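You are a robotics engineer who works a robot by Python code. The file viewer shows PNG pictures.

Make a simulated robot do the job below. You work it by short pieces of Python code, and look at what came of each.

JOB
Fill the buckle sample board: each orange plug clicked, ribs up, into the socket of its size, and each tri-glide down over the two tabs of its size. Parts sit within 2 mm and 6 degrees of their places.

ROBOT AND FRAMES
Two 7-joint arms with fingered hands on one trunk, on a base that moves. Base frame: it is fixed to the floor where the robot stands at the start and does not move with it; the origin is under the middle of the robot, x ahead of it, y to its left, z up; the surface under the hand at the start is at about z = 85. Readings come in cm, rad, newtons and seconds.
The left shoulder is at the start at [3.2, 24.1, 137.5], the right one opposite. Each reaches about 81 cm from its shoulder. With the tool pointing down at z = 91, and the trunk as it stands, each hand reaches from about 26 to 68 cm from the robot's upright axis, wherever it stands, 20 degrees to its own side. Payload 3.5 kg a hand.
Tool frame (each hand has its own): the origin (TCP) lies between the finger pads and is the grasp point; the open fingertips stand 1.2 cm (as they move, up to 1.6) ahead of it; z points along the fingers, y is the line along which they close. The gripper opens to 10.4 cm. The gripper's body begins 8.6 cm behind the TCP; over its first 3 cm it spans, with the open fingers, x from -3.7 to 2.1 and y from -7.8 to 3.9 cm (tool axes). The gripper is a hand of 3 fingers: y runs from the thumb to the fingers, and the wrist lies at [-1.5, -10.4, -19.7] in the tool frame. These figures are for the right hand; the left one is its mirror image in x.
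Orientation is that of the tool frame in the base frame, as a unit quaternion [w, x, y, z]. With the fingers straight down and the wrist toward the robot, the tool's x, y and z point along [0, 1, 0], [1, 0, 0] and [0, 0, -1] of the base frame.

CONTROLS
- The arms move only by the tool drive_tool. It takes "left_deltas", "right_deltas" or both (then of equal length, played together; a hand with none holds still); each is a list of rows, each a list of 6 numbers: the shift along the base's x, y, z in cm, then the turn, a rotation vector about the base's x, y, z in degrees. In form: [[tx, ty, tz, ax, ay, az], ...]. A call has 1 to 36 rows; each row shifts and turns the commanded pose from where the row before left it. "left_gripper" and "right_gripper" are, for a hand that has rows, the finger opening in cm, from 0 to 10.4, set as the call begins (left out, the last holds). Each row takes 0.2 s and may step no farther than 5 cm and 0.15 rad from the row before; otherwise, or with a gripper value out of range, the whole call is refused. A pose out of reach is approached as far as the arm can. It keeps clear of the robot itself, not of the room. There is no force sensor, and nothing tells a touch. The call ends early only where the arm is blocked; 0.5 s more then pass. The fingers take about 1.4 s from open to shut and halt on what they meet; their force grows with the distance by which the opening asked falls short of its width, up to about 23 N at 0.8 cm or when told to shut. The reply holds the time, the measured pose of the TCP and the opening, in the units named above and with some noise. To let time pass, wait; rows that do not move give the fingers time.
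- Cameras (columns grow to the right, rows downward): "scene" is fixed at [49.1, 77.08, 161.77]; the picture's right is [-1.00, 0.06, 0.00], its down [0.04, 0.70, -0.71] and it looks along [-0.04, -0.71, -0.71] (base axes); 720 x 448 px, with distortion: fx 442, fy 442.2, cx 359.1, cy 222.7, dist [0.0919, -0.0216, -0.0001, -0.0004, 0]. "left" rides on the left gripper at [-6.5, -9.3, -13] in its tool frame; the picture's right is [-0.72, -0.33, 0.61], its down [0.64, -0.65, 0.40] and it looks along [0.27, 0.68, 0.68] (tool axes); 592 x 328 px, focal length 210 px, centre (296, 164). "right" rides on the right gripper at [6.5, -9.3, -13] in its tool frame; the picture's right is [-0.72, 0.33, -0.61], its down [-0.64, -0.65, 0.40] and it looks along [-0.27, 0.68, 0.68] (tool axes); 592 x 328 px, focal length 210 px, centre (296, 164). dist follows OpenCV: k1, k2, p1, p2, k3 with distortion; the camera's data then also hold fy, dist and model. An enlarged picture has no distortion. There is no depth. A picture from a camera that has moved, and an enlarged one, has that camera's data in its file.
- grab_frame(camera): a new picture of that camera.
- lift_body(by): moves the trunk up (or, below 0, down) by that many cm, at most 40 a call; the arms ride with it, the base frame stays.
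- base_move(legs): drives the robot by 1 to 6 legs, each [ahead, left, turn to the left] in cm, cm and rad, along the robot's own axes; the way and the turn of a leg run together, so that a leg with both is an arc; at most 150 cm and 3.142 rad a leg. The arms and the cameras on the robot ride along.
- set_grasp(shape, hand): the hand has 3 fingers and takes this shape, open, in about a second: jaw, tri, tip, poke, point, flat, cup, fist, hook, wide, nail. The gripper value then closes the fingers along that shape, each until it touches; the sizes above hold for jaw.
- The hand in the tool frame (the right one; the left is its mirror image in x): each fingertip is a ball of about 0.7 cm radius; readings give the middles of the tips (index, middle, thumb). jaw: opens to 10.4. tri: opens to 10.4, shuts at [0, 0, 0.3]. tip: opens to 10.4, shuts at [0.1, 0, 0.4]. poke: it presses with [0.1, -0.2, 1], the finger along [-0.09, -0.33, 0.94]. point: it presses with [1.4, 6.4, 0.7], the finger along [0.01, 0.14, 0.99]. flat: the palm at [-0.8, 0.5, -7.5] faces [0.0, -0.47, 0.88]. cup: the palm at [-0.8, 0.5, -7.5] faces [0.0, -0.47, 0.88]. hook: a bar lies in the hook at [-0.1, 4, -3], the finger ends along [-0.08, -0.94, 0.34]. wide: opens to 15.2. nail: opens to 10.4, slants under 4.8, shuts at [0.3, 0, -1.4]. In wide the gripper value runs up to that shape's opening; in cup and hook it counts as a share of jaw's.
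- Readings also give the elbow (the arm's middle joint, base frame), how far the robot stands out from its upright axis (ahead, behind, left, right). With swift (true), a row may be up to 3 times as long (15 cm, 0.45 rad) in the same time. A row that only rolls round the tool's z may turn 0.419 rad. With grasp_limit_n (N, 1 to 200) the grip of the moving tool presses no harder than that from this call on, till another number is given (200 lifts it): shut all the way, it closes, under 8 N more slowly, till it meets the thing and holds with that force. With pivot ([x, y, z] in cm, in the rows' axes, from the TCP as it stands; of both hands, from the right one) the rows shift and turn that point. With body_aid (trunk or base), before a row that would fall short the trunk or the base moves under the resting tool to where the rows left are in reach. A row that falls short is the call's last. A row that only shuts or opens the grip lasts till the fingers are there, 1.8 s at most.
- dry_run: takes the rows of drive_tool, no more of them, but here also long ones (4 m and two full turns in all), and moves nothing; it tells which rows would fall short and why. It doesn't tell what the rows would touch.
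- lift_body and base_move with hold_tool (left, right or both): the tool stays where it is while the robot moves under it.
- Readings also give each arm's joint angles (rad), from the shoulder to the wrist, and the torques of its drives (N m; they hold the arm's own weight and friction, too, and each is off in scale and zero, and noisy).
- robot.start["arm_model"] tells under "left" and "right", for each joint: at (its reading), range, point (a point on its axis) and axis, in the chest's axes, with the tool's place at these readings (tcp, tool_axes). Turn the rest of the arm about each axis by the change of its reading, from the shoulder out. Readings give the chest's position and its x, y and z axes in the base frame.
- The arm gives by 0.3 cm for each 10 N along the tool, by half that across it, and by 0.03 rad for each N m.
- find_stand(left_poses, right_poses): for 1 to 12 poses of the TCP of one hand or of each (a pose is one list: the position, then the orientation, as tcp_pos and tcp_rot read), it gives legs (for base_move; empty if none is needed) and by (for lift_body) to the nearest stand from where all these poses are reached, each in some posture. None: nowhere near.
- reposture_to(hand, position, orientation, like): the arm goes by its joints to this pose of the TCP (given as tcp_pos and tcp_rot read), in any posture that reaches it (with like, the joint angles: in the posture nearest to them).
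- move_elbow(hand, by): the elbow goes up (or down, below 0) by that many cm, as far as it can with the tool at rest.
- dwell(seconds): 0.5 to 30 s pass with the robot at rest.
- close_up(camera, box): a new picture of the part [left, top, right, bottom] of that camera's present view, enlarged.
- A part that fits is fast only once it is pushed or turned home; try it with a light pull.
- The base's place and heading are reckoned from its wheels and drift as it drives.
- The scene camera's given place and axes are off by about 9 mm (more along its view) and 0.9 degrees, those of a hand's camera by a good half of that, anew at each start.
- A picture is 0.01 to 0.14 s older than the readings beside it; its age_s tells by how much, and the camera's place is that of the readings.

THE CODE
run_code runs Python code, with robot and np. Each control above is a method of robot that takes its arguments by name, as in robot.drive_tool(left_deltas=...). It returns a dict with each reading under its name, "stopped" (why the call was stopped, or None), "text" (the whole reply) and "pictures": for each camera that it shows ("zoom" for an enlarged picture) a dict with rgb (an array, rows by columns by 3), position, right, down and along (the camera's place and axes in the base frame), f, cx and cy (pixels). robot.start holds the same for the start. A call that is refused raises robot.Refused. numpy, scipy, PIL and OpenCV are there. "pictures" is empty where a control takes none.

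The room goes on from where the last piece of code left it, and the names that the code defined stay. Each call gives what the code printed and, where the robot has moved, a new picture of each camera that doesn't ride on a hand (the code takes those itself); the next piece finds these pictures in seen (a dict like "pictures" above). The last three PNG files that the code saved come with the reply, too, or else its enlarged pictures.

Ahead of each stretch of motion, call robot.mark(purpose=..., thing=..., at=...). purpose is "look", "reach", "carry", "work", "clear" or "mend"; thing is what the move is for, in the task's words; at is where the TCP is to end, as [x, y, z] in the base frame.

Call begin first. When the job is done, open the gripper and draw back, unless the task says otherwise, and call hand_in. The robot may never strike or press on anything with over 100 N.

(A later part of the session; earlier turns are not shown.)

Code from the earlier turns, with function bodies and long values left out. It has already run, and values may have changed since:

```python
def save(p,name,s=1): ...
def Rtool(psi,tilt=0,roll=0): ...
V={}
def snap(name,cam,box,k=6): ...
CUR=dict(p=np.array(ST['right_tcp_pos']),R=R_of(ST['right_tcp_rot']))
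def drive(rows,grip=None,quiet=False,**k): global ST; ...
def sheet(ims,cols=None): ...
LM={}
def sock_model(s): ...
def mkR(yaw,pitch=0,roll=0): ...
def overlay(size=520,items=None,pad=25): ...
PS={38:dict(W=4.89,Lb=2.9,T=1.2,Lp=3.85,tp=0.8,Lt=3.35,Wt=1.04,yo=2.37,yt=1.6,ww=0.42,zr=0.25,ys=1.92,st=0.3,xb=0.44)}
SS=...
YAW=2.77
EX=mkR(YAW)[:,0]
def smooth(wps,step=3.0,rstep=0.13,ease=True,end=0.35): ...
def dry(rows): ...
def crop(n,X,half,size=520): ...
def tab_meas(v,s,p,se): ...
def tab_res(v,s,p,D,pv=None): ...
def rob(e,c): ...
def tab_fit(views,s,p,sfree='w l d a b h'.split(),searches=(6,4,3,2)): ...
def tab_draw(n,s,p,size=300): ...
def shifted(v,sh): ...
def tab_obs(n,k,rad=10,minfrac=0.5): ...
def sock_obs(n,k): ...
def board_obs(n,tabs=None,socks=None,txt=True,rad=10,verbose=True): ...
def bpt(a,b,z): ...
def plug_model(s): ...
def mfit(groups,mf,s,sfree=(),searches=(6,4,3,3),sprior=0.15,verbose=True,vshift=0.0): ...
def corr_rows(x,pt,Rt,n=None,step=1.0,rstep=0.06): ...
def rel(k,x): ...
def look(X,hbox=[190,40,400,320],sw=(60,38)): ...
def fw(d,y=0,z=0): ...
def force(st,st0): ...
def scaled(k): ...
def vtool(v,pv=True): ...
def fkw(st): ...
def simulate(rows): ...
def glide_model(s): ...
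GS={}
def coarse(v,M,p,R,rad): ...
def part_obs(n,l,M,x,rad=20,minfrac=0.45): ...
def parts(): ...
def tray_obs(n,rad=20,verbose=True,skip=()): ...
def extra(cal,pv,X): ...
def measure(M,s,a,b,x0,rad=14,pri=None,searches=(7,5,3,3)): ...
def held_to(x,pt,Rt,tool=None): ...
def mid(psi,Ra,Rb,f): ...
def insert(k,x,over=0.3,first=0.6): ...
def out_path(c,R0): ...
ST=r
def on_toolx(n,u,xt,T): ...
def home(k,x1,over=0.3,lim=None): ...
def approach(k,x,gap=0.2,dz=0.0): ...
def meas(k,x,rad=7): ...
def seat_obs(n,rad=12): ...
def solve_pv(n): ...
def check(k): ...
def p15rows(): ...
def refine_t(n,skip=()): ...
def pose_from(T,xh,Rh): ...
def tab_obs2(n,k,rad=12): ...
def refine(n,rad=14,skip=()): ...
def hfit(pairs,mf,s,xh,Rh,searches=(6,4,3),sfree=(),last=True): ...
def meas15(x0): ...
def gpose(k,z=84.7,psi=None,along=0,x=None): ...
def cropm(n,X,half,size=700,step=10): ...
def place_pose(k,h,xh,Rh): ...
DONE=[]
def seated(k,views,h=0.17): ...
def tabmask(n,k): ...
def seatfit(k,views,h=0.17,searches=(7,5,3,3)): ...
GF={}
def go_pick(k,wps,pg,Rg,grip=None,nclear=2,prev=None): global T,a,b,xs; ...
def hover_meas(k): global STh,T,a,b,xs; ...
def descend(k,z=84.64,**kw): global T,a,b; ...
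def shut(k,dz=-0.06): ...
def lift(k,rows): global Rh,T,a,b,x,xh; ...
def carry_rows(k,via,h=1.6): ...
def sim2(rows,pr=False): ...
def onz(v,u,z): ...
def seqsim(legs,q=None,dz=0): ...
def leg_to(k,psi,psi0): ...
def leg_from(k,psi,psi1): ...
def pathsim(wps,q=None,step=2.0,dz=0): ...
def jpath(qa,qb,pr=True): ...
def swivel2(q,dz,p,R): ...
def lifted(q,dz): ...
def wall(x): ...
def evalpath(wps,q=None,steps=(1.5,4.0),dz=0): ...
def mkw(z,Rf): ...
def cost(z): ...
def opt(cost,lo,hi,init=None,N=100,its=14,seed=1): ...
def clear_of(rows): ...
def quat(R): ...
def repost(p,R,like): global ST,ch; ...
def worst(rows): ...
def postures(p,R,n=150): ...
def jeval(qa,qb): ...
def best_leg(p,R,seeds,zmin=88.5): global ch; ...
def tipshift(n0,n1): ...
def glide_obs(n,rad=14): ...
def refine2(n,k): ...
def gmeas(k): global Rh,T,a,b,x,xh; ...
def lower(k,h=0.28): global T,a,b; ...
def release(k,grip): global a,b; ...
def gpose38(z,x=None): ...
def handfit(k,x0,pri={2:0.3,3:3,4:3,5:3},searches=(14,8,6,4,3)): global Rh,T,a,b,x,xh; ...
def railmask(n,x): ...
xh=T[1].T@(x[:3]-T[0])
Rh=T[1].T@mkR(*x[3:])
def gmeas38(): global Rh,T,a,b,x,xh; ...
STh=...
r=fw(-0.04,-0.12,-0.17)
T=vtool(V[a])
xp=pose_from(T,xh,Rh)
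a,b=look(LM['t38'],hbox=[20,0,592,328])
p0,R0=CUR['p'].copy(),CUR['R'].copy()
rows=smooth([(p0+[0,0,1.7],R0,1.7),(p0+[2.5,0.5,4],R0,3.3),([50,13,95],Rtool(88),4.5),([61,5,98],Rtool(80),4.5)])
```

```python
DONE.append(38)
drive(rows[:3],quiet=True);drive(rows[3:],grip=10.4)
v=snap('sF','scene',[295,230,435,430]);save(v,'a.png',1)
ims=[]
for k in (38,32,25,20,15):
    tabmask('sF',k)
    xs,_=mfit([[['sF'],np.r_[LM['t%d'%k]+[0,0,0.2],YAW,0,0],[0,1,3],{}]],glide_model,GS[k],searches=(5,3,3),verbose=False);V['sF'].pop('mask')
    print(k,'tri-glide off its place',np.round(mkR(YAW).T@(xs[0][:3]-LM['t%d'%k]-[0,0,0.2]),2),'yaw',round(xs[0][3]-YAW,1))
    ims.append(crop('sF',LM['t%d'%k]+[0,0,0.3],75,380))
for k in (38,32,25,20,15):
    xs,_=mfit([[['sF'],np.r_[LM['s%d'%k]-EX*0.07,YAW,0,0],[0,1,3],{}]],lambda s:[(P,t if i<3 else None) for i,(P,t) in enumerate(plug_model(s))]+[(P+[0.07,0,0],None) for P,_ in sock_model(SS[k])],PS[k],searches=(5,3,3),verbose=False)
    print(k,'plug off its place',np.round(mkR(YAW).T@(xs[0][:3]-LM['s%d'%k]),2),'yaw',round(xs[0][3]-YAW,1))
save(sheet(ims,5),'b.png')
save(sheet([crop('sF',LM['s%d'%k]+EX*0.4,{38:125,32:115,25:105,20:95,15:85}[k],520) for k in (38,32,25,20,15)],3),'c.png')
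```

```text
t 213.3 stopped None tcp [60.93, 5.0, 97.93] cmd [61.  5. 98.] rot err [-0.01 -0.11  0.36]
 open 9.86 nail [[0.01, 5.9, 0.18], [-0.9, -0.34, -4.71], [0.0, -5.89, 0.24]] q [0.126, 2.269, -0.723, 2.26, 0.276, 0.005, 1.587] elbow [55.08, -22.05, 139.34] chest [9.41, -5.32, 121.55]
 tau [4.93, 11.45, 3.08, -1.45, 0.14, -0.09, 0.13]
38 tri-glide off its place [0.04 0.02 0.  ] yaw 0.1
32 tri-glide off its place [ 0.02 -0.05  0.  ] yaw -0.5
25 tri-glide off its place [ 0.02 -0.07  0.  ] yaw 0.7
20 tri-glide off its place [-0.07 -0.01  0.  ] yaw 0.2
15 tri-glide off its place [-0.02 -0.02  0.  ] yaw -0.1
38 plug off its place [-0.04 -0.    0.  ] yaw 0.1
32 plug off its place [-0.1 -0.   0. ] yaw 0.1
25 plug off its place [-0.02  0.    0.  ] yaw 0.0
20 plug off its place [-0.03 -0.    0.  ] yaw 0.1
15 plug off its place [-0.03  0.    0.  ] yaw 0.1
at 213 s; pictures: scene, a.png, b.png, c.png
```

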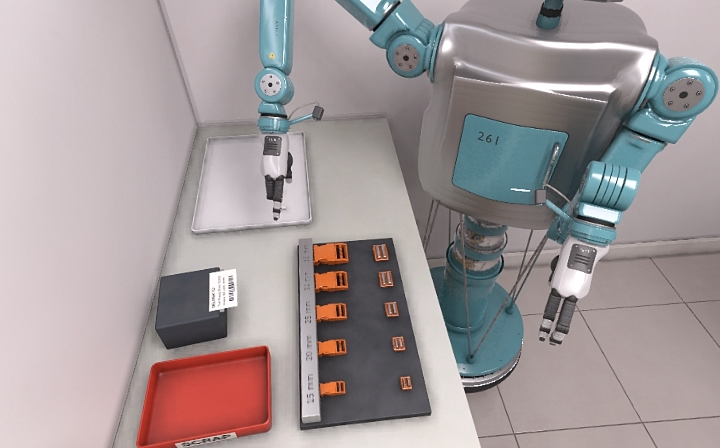

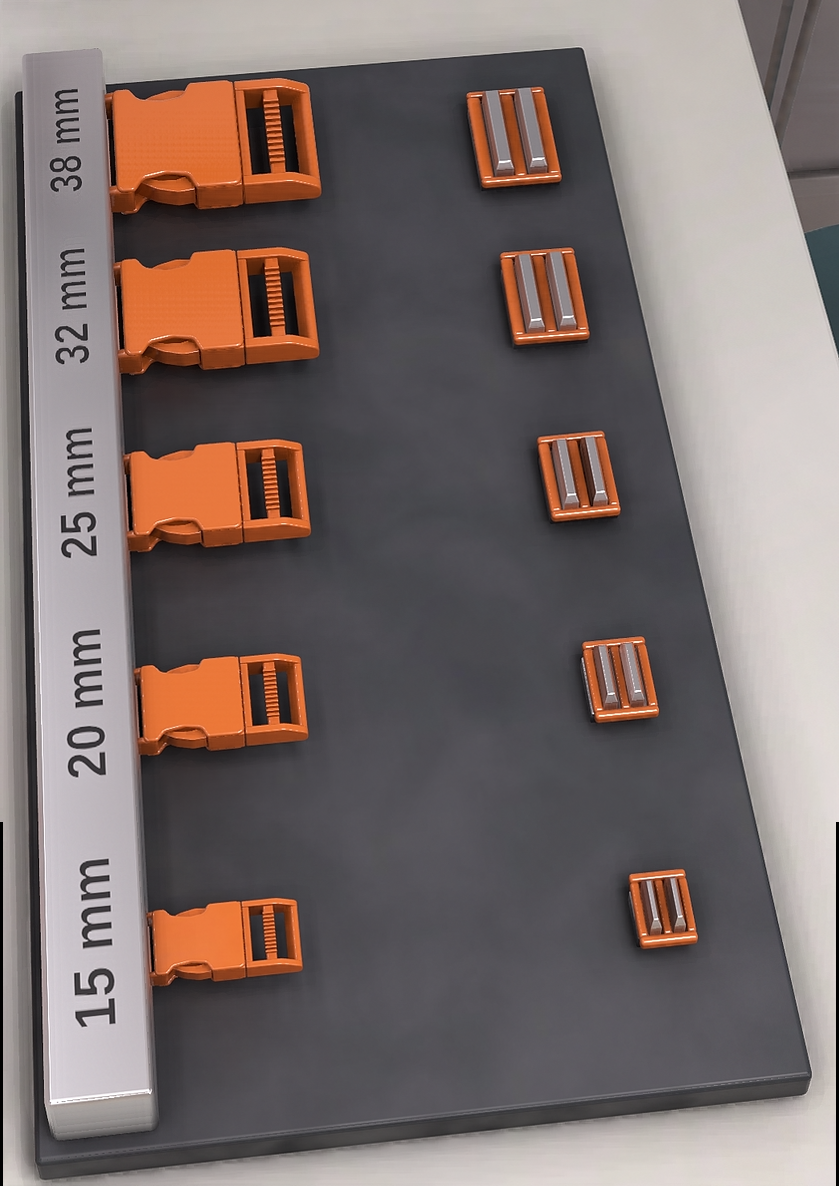

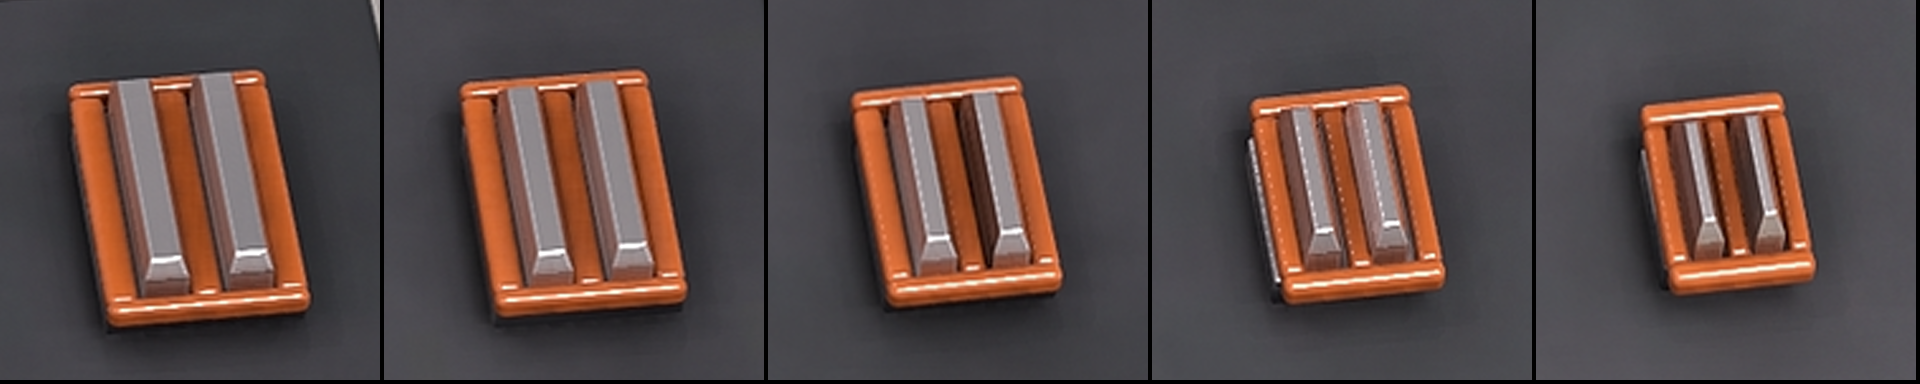

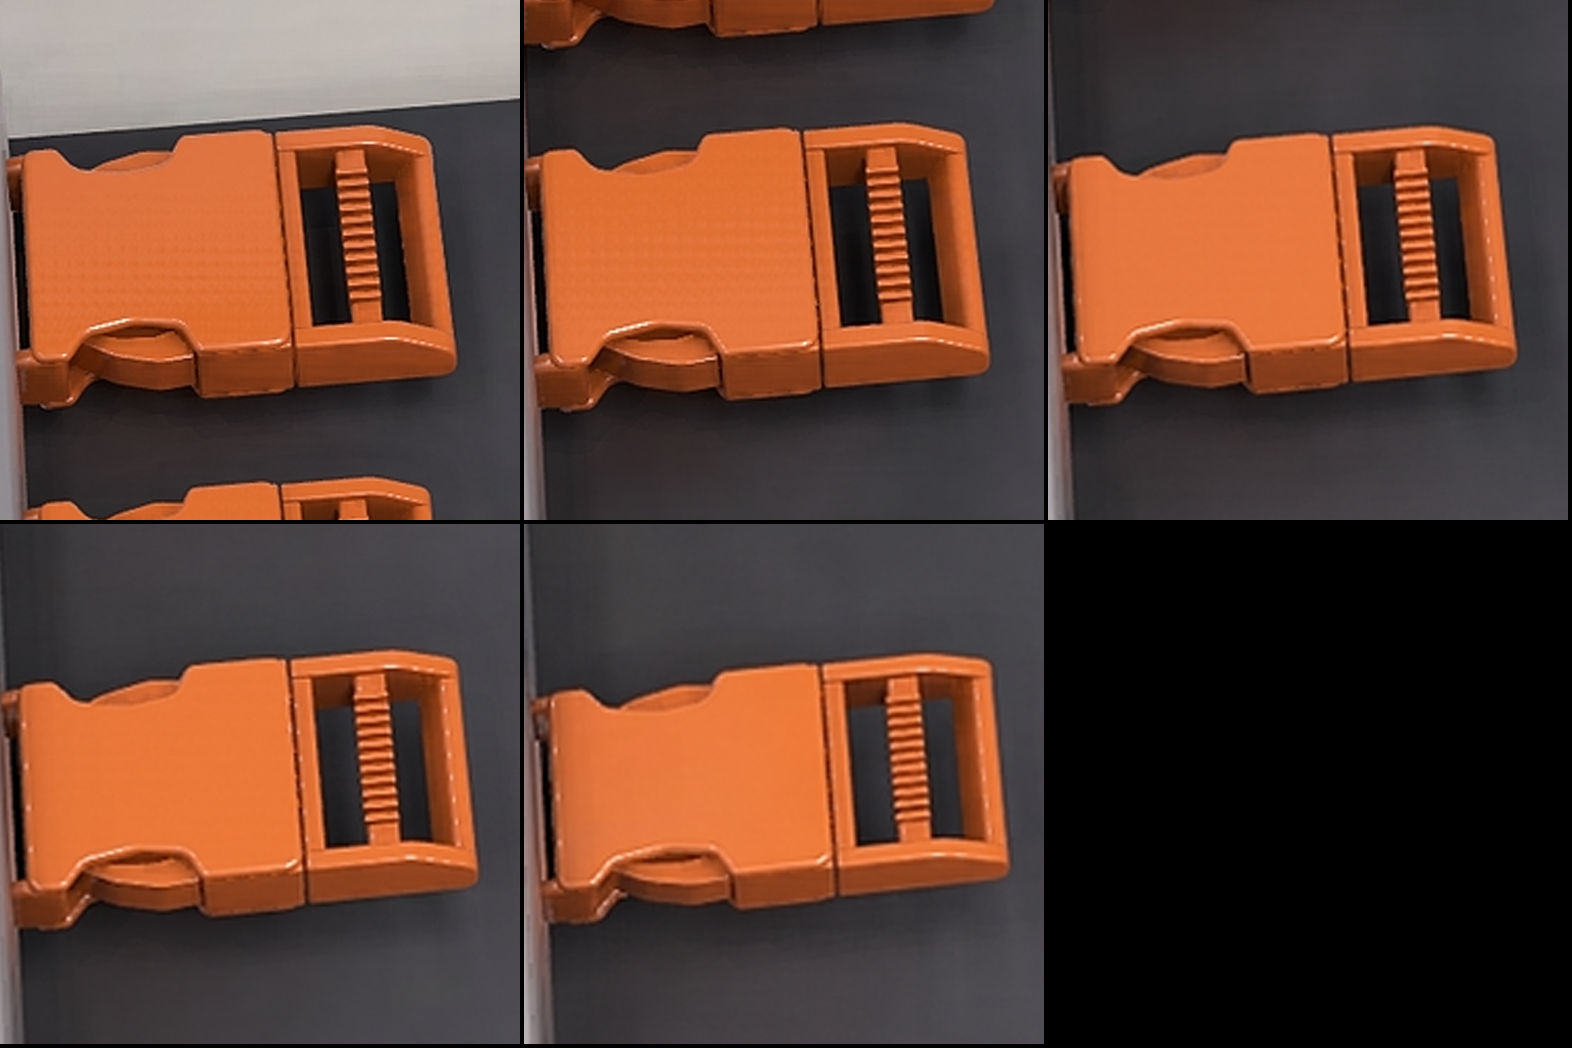

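Request:
hand_in()

```text
Handed in.
```

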